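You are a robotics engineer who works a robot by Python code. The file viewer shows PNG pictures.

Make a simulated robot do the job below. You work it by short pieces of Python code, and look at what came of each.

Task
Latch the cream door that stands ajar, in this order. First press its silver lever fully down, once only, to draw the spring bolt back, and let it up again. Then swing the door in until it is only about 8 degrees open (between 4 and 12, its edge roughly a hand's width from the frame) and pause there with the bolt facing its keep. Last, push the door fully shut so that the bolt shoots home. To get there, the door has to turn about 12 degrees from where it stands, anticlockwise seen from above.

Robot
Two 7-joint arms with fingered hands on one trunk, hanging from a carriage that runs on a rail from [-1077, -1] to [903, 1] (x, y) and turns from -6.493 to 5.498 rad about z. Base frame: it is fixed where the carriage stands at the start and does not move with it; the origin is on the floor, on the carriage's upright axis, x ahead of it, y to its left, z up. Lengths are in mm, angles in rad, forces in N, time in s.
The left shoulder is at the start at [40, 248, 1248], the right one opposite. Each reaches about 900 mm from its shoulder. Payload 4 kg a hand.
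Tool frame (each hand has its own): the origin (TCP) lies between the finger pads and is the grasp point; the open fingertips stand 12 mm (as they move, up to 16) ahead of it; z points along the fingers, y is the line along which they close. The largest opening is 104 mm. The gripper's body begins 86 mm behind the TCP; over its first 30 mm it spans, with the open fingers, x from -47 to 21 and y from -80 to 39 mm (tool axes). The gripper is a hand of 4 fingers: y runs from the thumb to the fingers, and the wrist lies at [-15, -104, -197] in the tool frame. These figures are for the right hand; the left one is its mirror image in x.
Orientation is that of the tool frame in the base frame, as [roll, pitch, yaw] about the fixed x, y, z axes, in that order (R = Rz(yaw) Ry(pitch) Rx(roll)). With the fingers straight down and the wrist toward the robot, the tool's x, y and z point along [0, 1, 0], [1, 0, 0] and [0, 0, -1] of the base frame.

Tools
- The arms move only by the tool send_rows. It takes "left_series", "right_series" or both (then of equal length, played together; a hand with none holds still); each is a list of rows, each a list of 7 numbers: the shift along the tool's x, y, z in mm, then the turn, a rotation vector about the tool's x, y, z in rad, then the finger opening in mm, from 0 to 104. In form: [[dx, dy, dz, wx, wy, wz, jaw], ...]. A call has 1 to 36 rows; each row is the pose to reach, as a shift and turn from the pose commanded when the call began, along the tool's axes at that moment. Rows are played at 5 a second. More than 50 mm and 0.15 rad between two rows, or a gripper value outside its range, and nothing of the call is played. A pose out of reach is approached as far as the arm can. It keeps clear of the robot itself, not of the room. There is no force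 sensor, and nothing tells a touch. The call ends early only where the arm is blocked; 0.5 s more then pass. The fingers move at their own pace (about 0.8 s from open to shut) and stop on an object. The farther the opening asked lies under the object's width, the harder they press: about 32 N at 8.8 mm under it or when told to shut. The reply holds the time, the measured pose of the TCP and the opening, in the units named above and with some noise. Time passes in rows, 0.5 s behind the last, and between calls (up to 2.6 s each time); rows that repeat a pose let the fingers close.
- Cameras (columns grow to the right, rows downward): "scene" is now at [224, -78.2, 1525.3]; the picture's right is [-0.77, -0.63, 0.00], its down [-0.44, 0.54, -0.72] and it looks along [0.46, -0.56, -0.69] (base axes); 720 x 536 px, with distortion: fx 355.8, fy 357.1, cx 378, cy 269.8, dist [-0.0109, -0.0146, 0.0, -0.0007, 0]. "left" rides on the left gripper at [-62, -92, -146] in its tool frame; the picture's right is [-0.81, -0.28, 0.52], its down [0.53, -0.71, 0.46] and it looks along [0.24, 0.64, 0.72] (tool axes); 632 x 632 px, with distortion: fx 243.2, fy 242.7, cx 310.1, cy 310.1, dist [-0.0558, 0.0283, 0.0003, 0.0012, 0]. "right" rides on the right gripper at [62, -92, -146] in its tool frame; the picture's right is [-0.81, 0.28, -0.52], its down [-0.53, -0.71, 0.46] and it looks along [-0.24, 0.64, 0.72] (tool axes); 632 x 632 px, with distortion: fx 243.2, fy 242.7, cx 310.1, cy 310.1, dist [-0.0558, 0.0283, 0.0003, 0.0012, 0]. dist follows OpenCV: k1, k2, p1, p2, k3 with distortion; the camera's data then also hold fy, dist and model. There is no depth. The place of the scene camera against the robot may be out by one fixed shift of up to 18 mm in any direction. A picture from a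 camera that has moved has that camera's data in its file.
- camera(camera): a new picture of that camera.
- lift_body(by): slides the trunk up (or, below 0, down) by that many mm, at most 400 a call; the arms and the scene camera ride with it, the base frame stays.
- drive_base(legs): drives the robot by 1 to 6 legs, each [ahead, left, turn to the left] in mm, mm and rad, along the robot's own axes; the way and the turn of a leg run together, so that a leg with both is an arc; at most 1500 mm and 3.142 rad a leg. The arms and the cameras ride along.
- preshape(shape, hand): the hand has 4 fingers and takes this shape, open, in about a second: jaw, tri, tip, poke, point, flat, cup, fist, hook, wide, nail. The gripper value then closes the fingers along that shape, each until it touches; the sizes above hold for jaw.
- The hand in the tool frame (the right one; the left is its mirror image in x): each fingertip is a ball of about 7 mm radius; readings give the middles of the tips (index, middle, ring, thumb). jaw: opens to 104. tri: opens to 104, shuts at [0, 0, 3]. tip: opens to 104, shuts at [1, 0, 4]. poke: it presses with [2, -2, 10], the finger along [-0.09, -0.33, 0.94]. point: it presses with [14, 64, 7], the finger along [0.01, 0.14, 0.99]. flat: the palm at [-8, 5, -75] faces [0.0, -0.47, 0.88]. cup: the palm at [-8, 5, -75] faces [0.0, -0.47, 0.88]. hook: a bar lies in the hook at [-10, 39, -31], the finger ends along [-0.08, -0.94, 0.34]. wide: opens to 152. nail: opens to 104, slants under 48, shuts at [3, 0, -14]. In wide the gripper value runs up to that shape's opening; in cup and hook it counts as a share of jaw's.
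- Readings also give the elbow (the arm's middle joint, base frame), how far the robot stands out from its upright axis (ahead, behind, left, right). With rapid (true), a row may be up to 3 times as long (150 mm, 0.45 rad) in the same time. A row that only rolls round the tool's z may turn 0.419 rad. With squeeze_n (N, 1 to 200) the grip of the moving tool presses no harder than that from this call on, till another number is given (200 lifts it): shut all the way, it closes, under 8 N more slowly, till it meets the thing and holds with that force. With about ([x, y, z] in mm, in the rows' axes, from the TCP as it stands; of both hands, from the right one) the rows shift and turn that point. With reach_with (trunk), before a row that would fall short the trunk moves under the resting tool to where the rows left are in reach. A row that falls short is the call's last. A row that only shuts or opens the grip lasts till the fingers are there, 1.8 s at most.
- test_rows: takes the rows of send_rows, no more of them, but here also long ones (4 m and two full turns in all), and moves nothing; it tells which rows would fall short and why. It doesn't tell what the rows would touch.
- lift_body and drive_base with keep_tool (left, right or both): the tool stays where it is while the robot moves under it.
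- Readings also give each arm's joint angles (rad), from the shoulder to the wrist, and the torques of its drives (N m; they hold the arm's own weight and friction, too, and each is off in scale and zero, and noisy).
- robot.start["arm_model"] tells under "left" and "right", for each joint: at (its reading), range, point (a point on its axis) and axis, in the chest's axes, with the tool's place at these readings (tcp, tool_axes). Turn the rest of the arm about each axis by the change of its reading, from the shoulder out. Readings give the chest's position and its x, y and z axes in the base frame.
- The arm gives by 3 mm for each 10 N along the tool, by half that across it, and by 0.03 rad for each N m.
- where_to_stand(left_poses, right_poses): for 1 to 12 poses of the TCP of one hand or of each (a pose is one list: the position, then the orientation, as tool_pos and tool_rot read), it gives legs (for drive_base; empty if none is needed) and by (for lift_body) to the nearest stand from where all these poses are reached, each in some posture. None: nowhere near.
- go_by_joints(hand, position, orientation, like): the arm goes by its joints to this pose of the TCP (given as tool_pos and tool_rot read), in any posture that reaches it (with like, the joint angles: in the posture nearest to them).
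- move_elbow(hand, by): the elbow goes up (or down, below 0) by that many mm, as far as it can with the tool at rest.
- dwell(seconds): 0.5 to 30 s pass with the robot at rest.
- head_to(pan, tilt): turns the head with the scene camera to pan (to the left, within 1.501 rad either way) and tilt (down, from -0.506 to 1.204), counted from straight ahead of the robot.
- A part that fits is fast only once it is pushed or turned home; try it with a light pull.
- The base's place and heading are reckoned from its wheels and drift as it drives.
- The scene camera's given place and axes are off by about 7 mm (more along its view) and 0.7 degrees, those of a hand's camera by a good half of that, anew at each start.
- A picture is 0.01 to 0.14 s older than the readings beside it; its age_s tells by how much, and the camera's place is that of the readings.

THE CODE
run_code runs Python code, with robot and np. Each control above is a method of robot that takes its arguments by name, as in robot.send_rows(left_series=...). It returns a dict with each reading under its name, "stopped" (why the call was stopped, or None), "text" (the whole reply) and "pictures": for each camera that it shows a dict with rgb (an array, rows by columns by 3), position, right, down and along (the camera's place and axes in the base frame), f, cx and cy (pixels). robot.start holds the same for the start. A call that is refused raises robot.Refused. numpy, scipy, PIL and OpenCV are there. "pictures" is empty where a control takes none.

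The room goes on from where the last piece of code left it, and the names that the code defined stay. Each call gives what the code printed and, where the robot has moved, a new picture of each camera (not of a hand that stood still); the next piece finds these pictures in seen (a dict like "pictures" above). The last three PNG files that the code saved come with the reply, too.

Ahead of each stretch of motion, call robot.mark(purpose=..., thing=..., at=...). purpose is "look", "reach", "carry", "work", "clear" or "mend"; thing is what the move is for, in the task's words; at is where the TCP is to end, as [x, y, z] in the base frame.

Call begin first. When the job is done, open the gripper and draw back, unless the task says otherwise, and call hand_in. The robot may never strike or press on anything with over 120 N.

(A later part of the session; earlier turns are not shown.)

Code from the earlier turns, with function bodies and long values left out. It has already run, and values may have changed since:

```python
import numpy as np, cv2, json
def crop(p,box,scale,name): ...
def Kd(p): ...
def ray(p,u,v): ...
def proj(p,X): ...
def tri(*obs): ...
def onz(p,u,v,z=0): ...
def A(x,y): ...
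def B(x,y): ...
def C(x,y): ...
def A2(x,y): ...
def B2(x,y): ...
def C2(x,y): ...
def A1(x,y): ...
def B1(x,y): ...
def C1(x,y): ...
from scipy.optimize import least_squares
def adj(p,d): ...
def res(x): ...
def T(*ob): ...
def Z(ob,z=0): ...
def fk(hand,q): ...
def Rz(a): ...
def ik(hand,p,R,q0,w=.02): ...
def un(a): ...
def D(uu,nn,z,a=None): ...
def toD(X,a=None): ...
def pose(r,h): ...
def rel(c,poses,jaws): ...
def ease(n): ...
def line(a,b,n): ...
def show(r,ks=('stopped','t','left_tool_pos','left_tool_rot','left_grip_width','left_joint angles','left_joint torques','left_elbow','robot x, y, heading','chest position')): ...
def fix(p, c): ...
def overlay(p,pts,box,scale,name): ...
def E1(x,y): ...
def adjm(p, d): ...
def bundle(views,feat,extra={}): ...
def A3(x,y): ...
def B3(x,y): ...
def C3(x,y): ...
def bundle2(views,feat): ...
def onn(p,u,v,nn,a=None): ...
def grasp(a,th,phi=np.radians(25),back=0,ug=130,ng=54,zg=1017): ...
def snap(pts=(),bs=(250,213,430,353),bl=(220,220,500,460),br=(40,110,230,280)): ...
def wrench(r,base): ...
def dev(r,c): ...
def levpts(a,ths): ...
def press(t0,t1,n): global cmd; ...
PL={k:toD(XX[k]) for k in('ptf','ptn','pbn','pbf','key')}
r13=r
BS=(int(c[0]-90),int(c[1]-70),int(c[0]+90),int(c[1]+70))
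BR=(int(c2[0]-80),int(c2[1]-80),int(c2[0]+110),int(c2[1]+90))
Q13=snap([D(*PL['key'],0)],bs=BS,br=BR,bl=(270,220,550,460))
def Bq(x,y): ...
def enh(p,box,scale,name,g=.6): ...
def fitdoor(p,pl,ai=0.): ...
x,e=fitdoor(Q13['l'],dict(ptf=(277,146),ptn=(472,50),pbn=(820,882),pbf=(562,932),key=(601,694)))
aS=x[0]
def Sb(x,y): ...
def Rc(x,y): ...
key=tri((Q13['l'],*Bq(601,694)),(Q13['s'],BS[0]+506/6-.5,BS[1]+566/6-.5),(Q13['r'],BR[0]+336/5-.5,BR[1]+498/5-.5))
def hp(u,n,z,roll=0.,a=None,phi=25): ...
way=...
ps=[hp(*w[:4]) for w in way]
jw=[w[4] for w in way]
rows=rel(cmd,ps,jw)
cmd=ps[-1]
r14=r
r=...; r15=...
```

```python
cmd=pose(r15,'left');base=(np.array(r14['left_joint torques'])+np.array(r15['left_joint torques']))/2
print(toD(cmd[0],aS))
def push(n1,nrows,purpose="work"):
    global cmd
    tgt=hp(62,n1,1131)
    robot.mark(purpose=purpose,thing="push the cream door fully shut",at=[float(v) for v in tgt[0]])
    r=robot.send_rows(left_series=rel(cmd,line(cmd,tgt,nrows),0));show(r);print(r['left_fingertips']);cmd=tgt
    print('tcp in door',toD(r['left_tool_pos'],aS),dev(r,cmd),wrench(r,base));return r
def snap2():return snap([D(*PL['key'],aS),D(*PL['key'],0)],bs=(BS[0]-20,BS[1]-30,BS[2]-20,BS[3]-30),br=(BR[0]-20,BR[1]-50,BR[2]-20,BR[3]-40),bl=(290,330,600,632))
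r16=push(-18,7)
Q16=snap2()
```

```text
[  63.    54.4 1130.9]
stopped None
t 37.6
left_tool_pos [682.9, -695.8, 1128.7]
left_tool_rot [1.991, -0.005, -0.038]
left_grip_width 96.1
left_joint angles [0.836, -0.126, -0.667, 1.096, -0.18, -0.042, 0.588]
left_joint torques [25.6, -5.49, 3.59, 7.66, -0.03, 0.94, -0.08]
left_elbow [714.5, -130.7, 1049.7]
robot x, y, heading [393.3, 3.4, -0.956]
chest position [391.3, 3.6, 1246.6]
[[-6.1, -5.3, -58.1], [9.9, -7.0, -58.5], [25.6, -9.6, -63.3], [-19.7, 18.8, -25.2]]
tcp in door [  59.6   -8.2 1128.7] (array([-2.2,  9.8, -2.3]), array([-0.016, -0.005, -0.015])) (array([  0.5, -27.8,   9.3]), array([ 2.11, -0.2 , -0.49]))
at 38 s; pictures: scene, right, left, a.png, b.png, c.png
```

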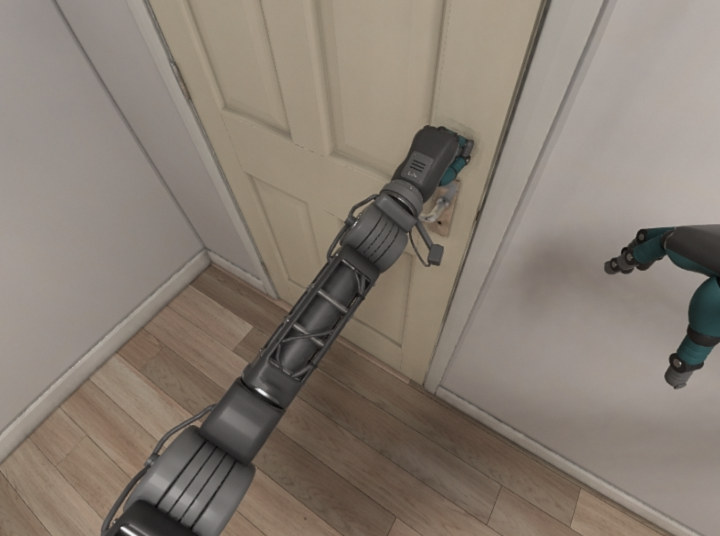

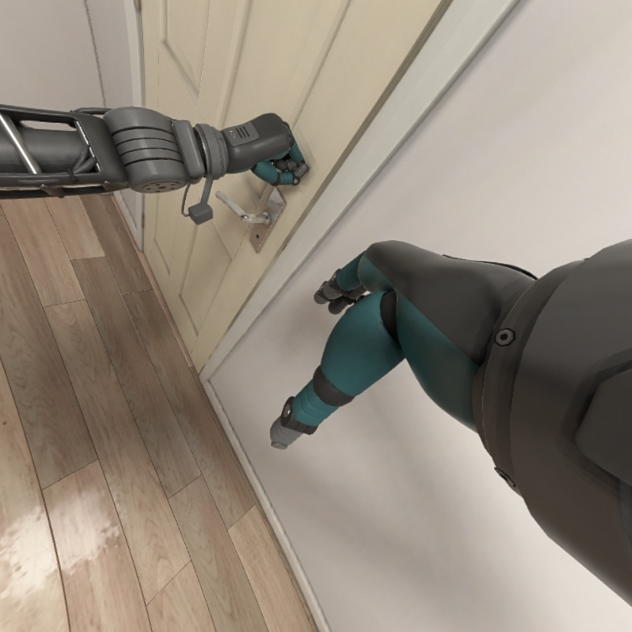

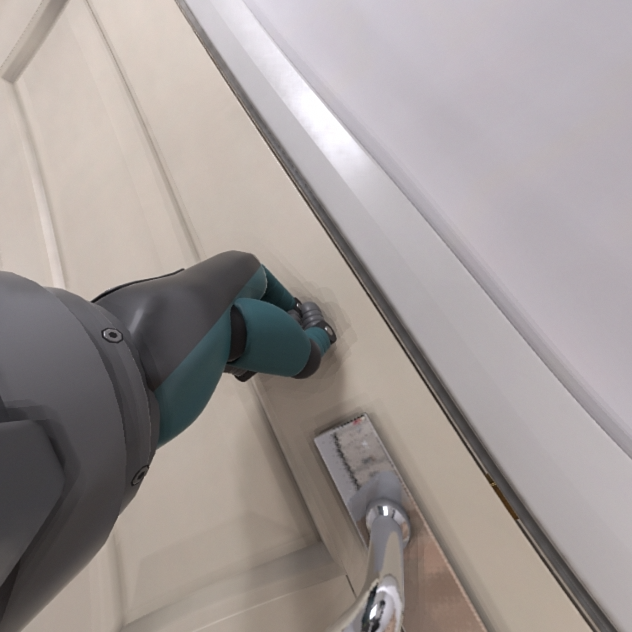

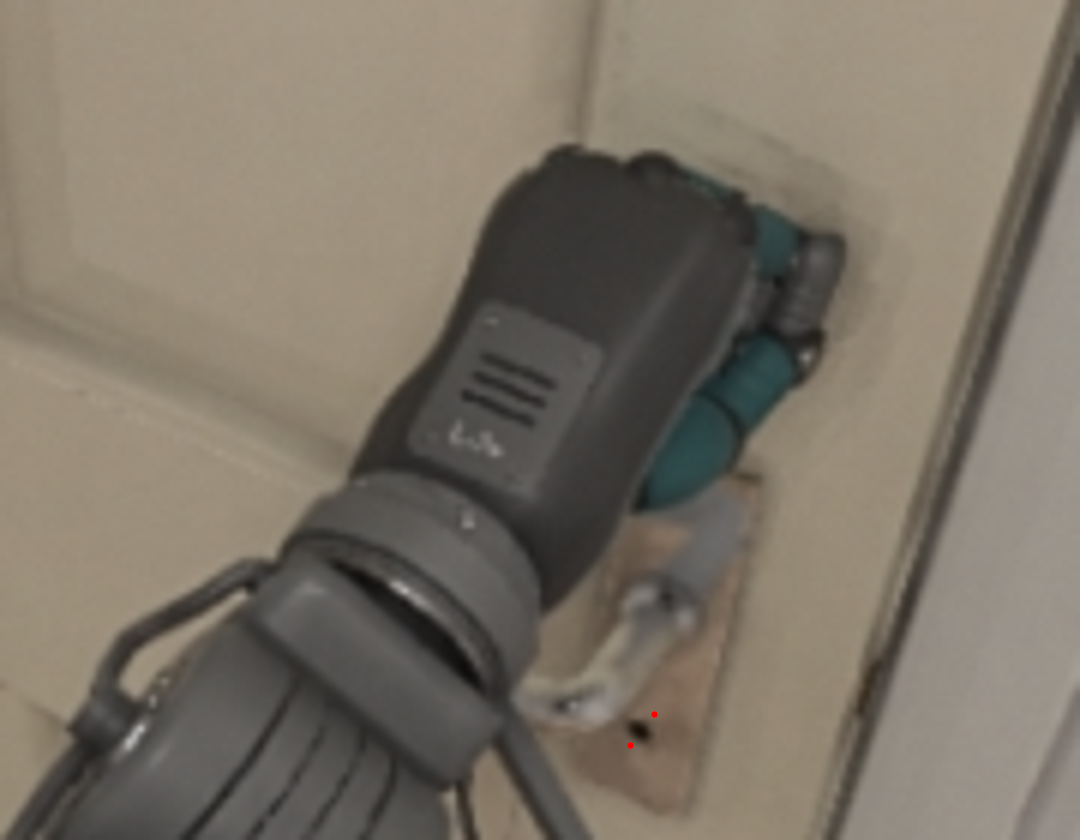

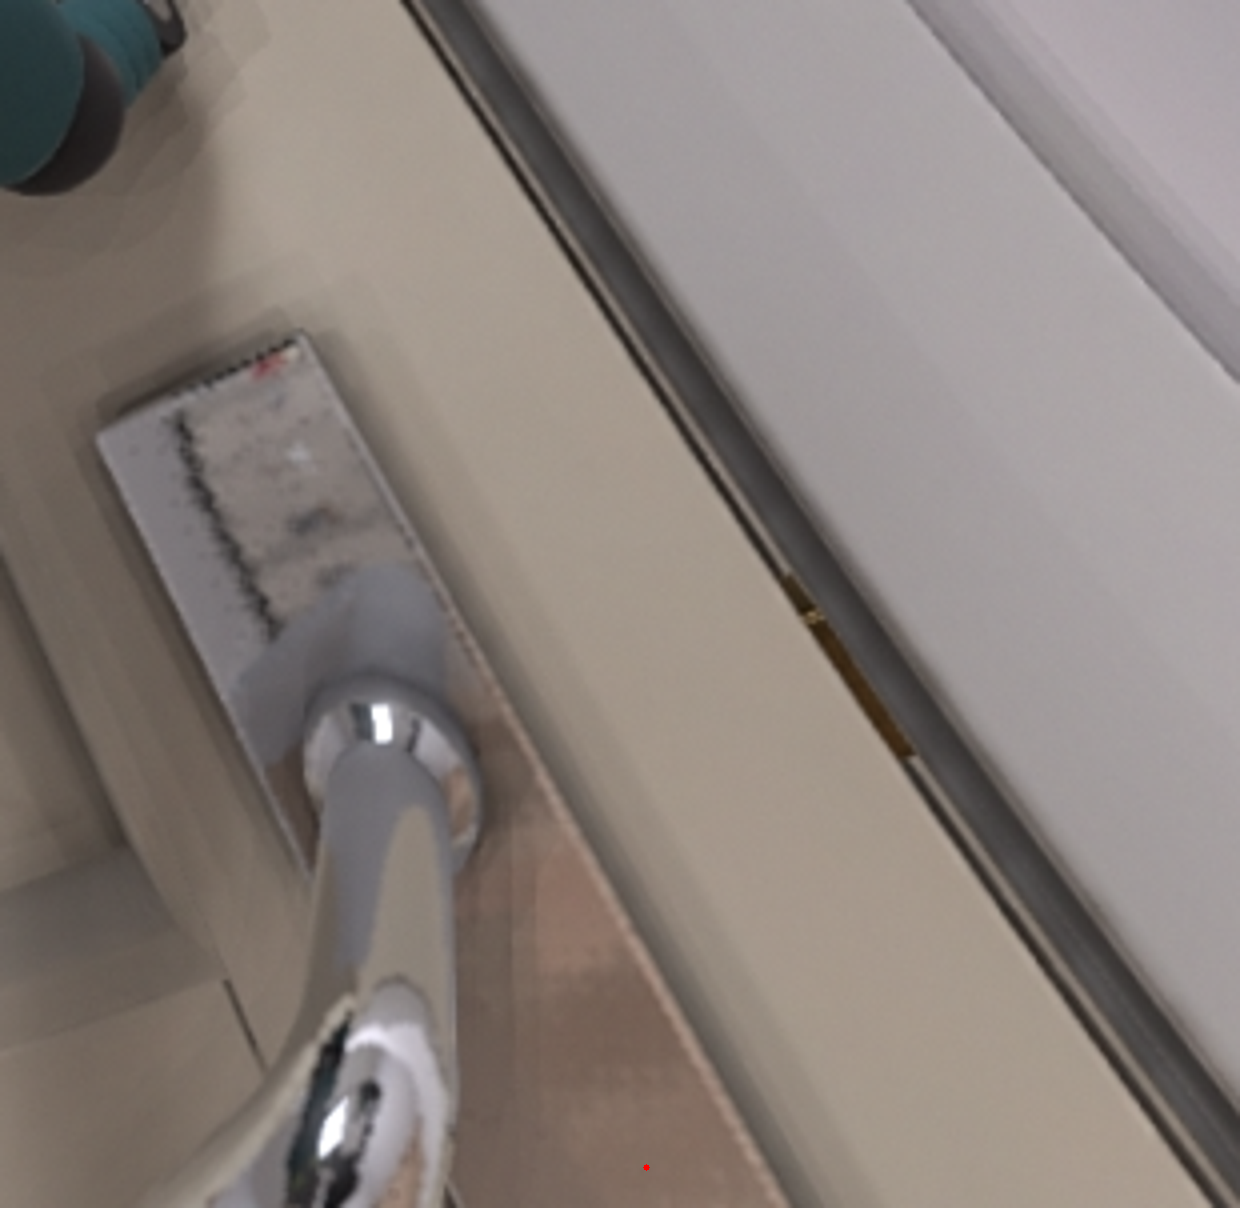

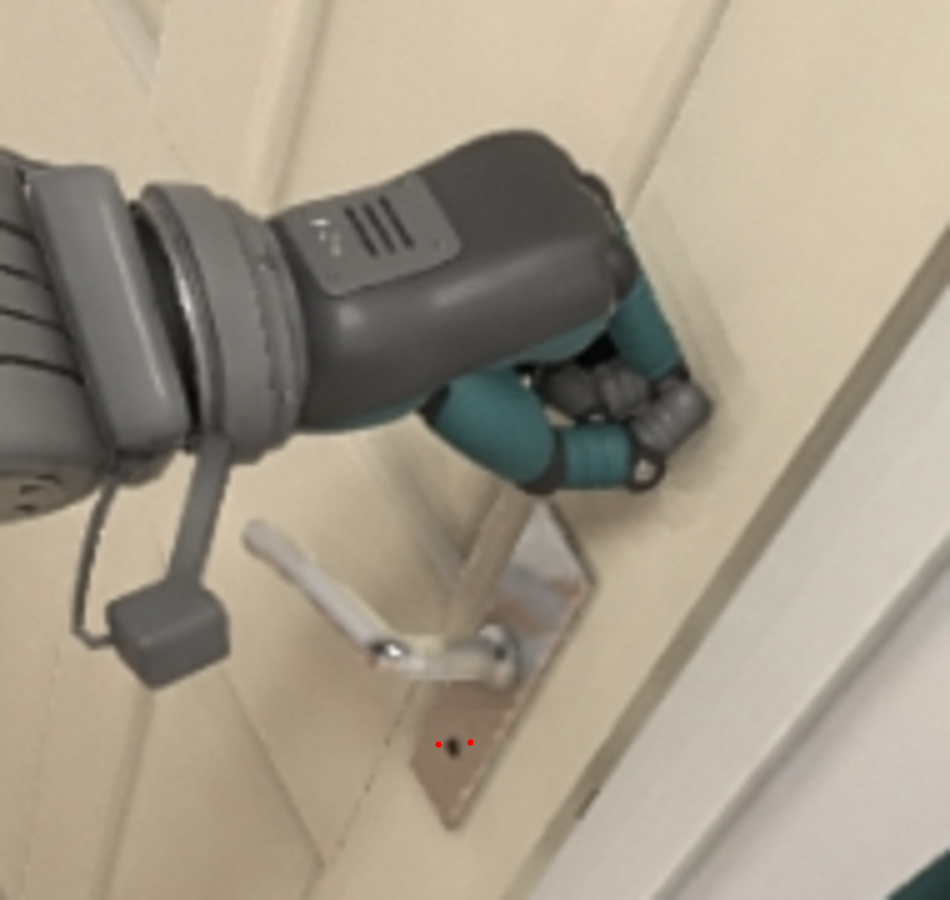

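```python
r17=push(-35,3)
Q17=snap2()
```

```text
stopped None
t 38.7
left_tool_pos [679.9, -707.5, 1130.3]
left_tool_rot [1.977, -0.004, -0.045]
left_grip_width 96.1
left_joint angles [0.871, -0.166, -0.644, 1.004, -0.188, 0.016, 0.581]
left_joint torques [26.09, -6.42, 2.47, 5.23, -0.12, -0.78, -0.23]
left_elbow [708.6, -143.6, 1062.4]
robot x, y, heading [393.2, 3.4, -0.956]
chest position [392.3, 3.5, 1246.4]
[[-6.1, -5.3, -58.1], [9.9, -7.0, -58.5], [25.6, -9.6, -63.3], [-18.9, 20.3, -24.4]]
tcp in door [  56.9  -20.  1130.3] (array([-4.8, 15.1, -0.7]), array([-0.03 , -0.003, -0.022])) (array([  0.4, -47.4,   8.2]), array([ 3.09, -0.26, -0.43]))
at 39 s; pictures: scene, left, a.png, b.png, c.png
```

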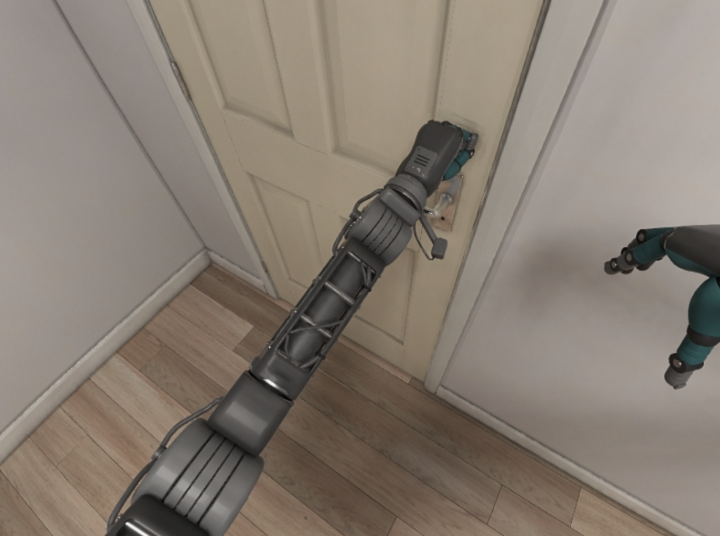

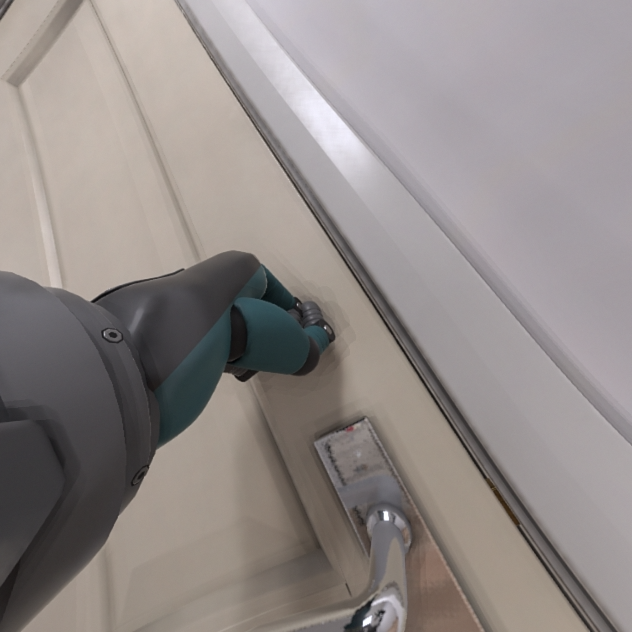

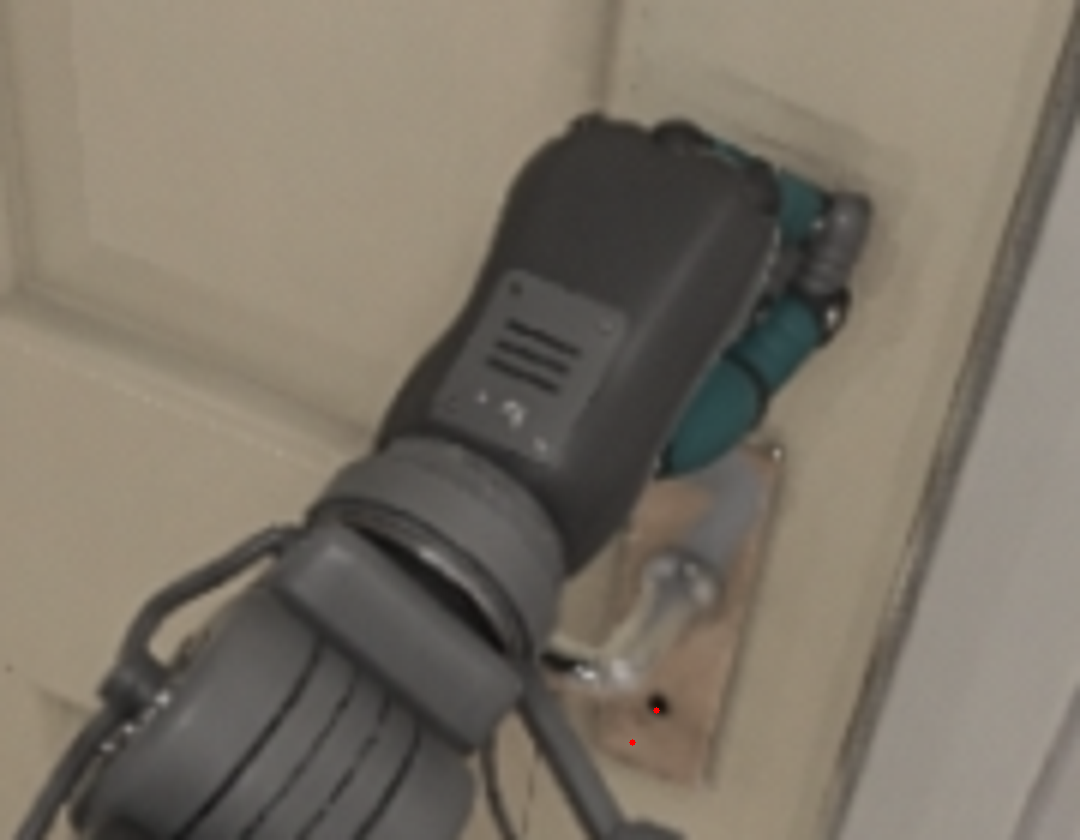

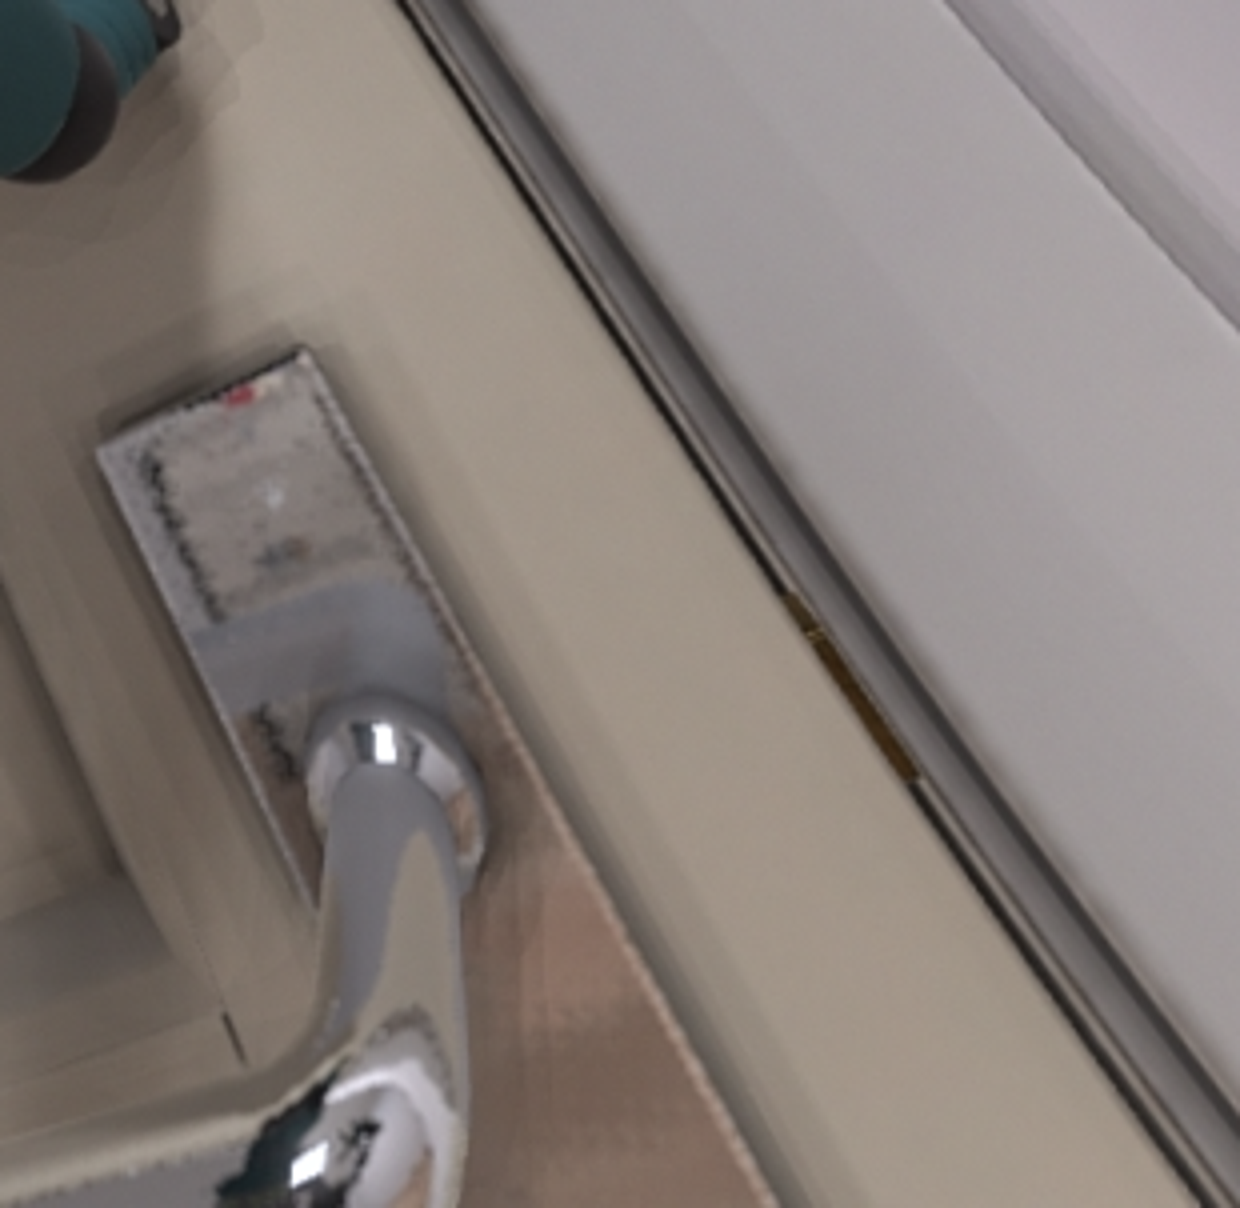

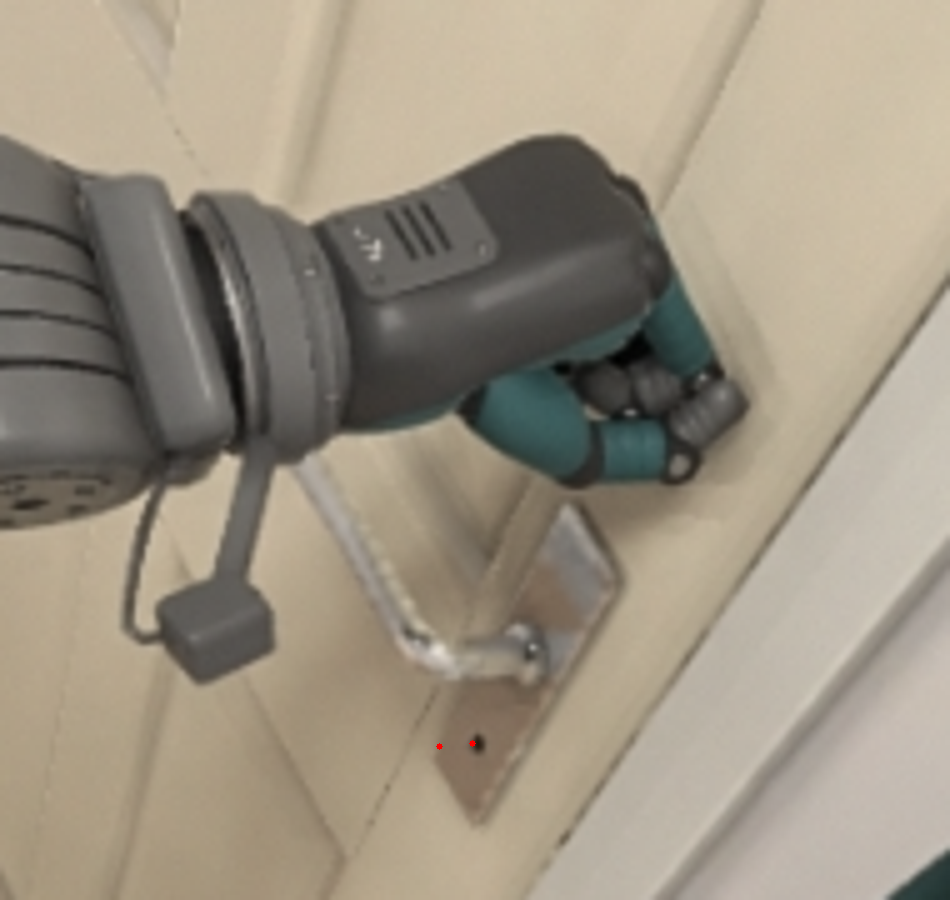

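```python
tgt=hp(70,140,1140)
robot.mark(purpose="clear",thing="cream door",at=[float(v) for v in tgt[0]])
r=robot.send_rows(left_series=rel(cmd,line(cmd,tgt,7),[0,0,20,50,80,104,104]));show(r);cmd=tgt
r=robot.preshape(shape='jaw',hand='left');show(r);r18=r
Q18=snap([D(*PL['key'],aS),D(*PL['key'],0),D(181.9,53,1015.3,-.002)],bs=(BS[0]-20,BS[1]-30,BS[2]-20,BS[3]-30),br=(BR[0]-20,BR[1]-50,BR[2]-20,BR[3]-40),bl=(270,330,520,560))
```

```text
stopped None
t 40.7
left_tool_pos [692.5, -547.8, 1141.7]
left_tool_rot [2.011, -0.001, -0.027]
left_grip_width 96.1
left_joint angles [0.586, 0.286, -0.744, 1.833, -0.159, -0.356, 0.728]
left_joint torques [16.1, -0.92, 4.35, 5.49, -0.01, 1.34, -0.05]
left_elbow [787.4, -9.3, 996.0]
robot x, y, heading [393.3, 3.4, -0.956]
chest position [391.8, -0.0, 1247.5]
stopped None
t 41.6
left_tool_pos [693.4, -549.0, 1142.7]
left_tool_rot [2.011, -0.002, -0.028]
left_grip_width 94.3
left_joint angles [0.59, 0.286, -0.745, 1.833, -0.157, -0.358, 0.728]
left_joint torques [15.2, 0.12, 4.91, 6.12, -0.18, 1.31, -0.06]
left_elbow [790.5, -6.4, 995.6]
robot x, y, heading [393.2, 3.4, -0.956]
chest position [391.9, 0.1, 1247.5]
at 42 s; pictures: scene, right, left, a.png, b.png, c.png
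```

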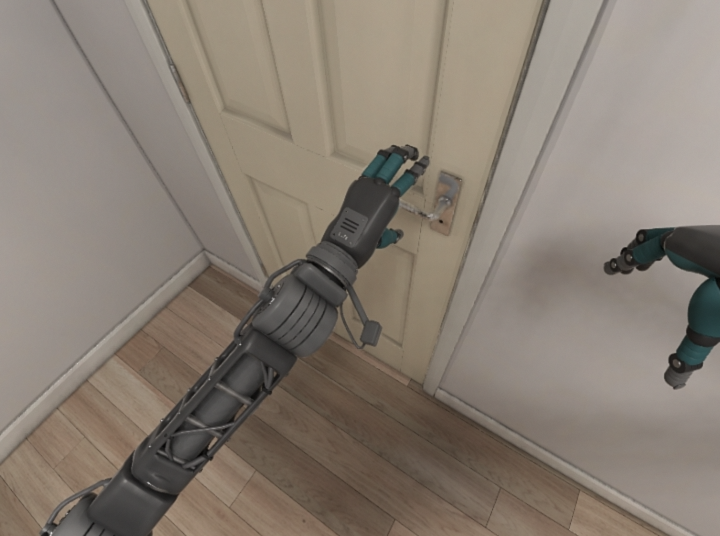

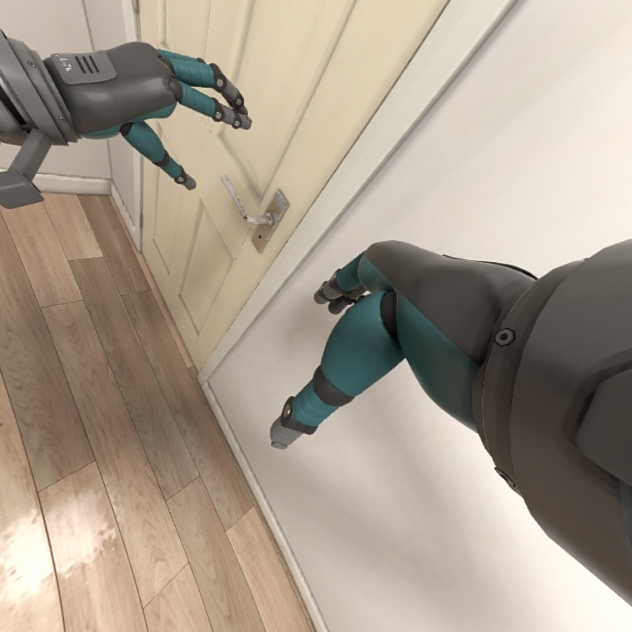

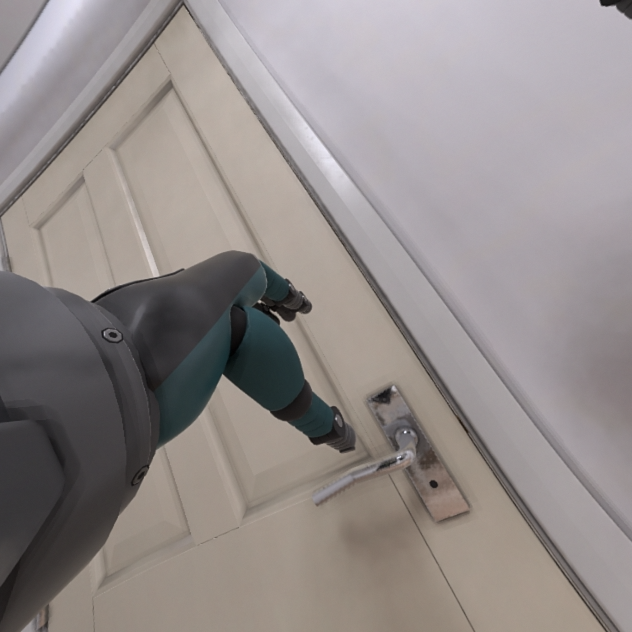

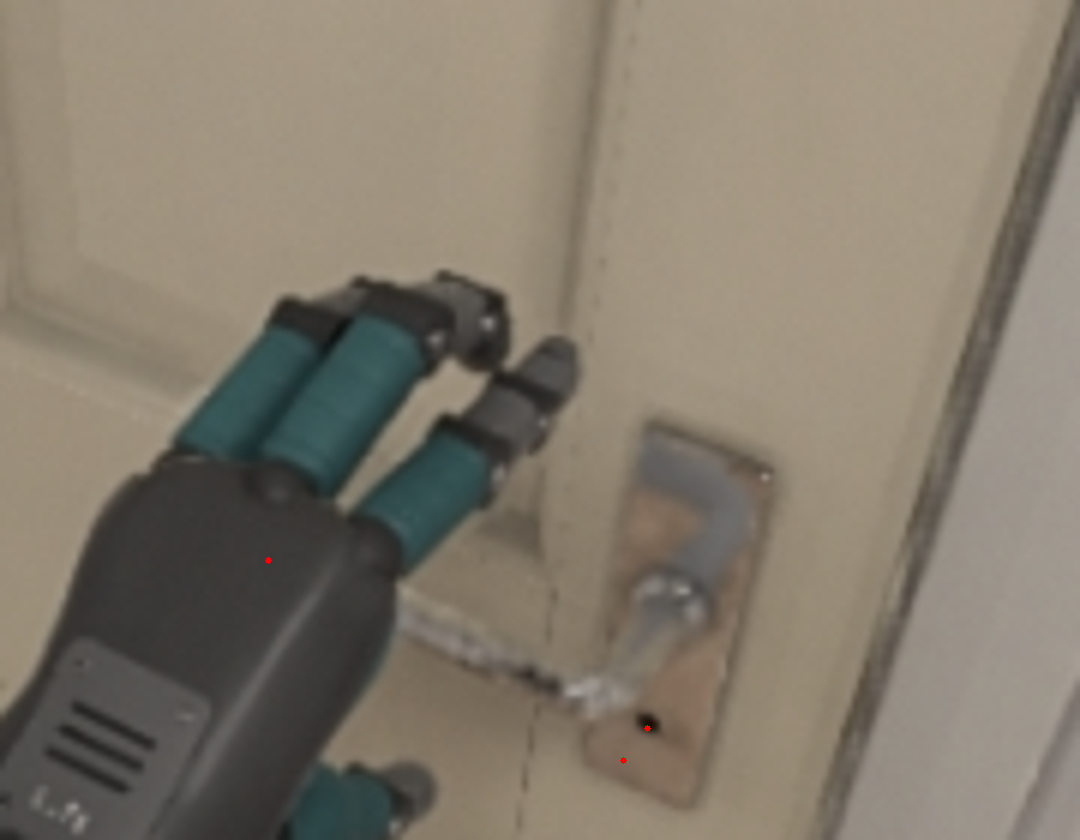

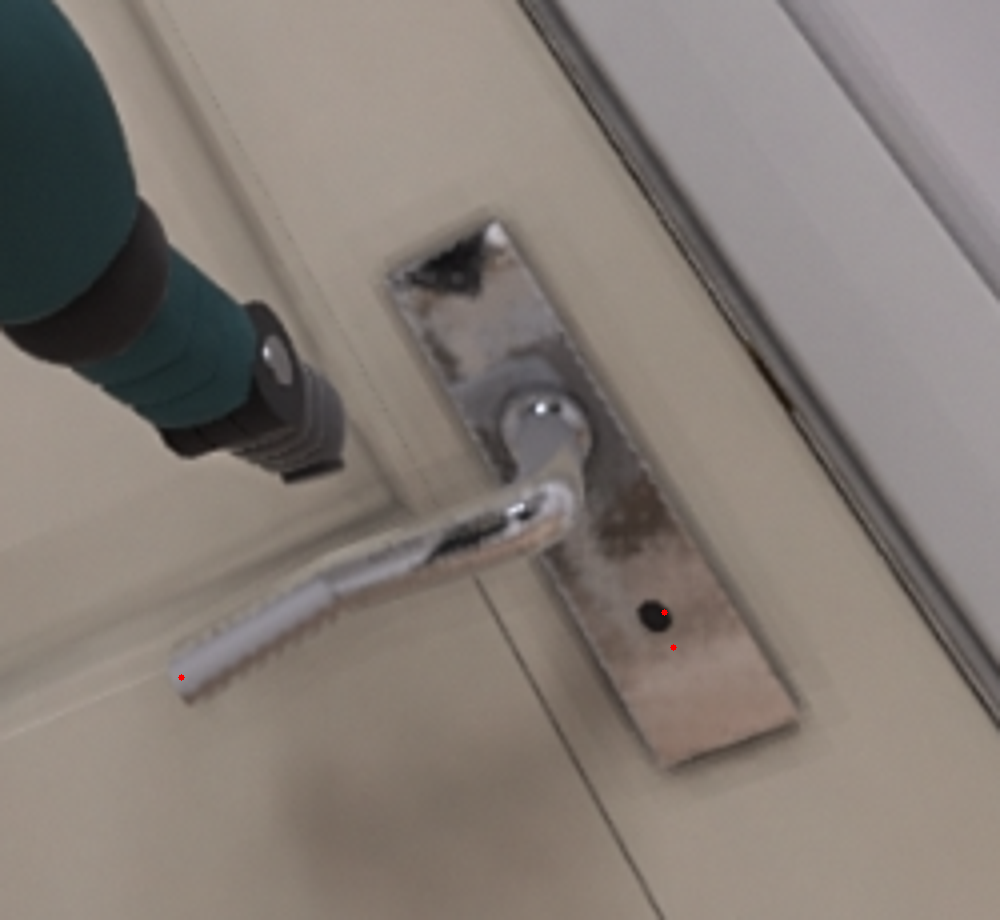

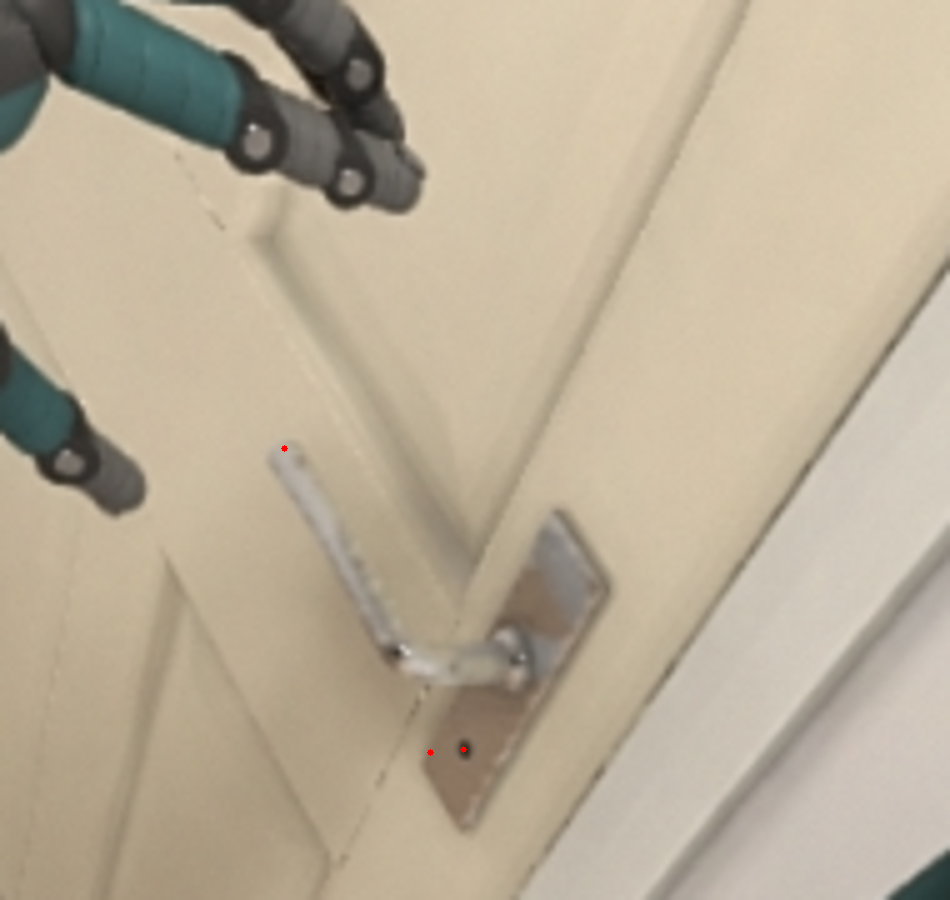

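```python
r=robot.camera(camera='scene')
print(r['text'])
print(r18['left_fingertips'])
```

```text
taken
[[-7.1, 52.0, 4.7], [11.1, 54.6, 4.6], [27.3, 53.2, 0.6], [-2.5, -56.2, 2.7]]
at 44 s; pictures: none, as the robot has not moved
```

Request:
hand_in()

```text
Handed in.
```

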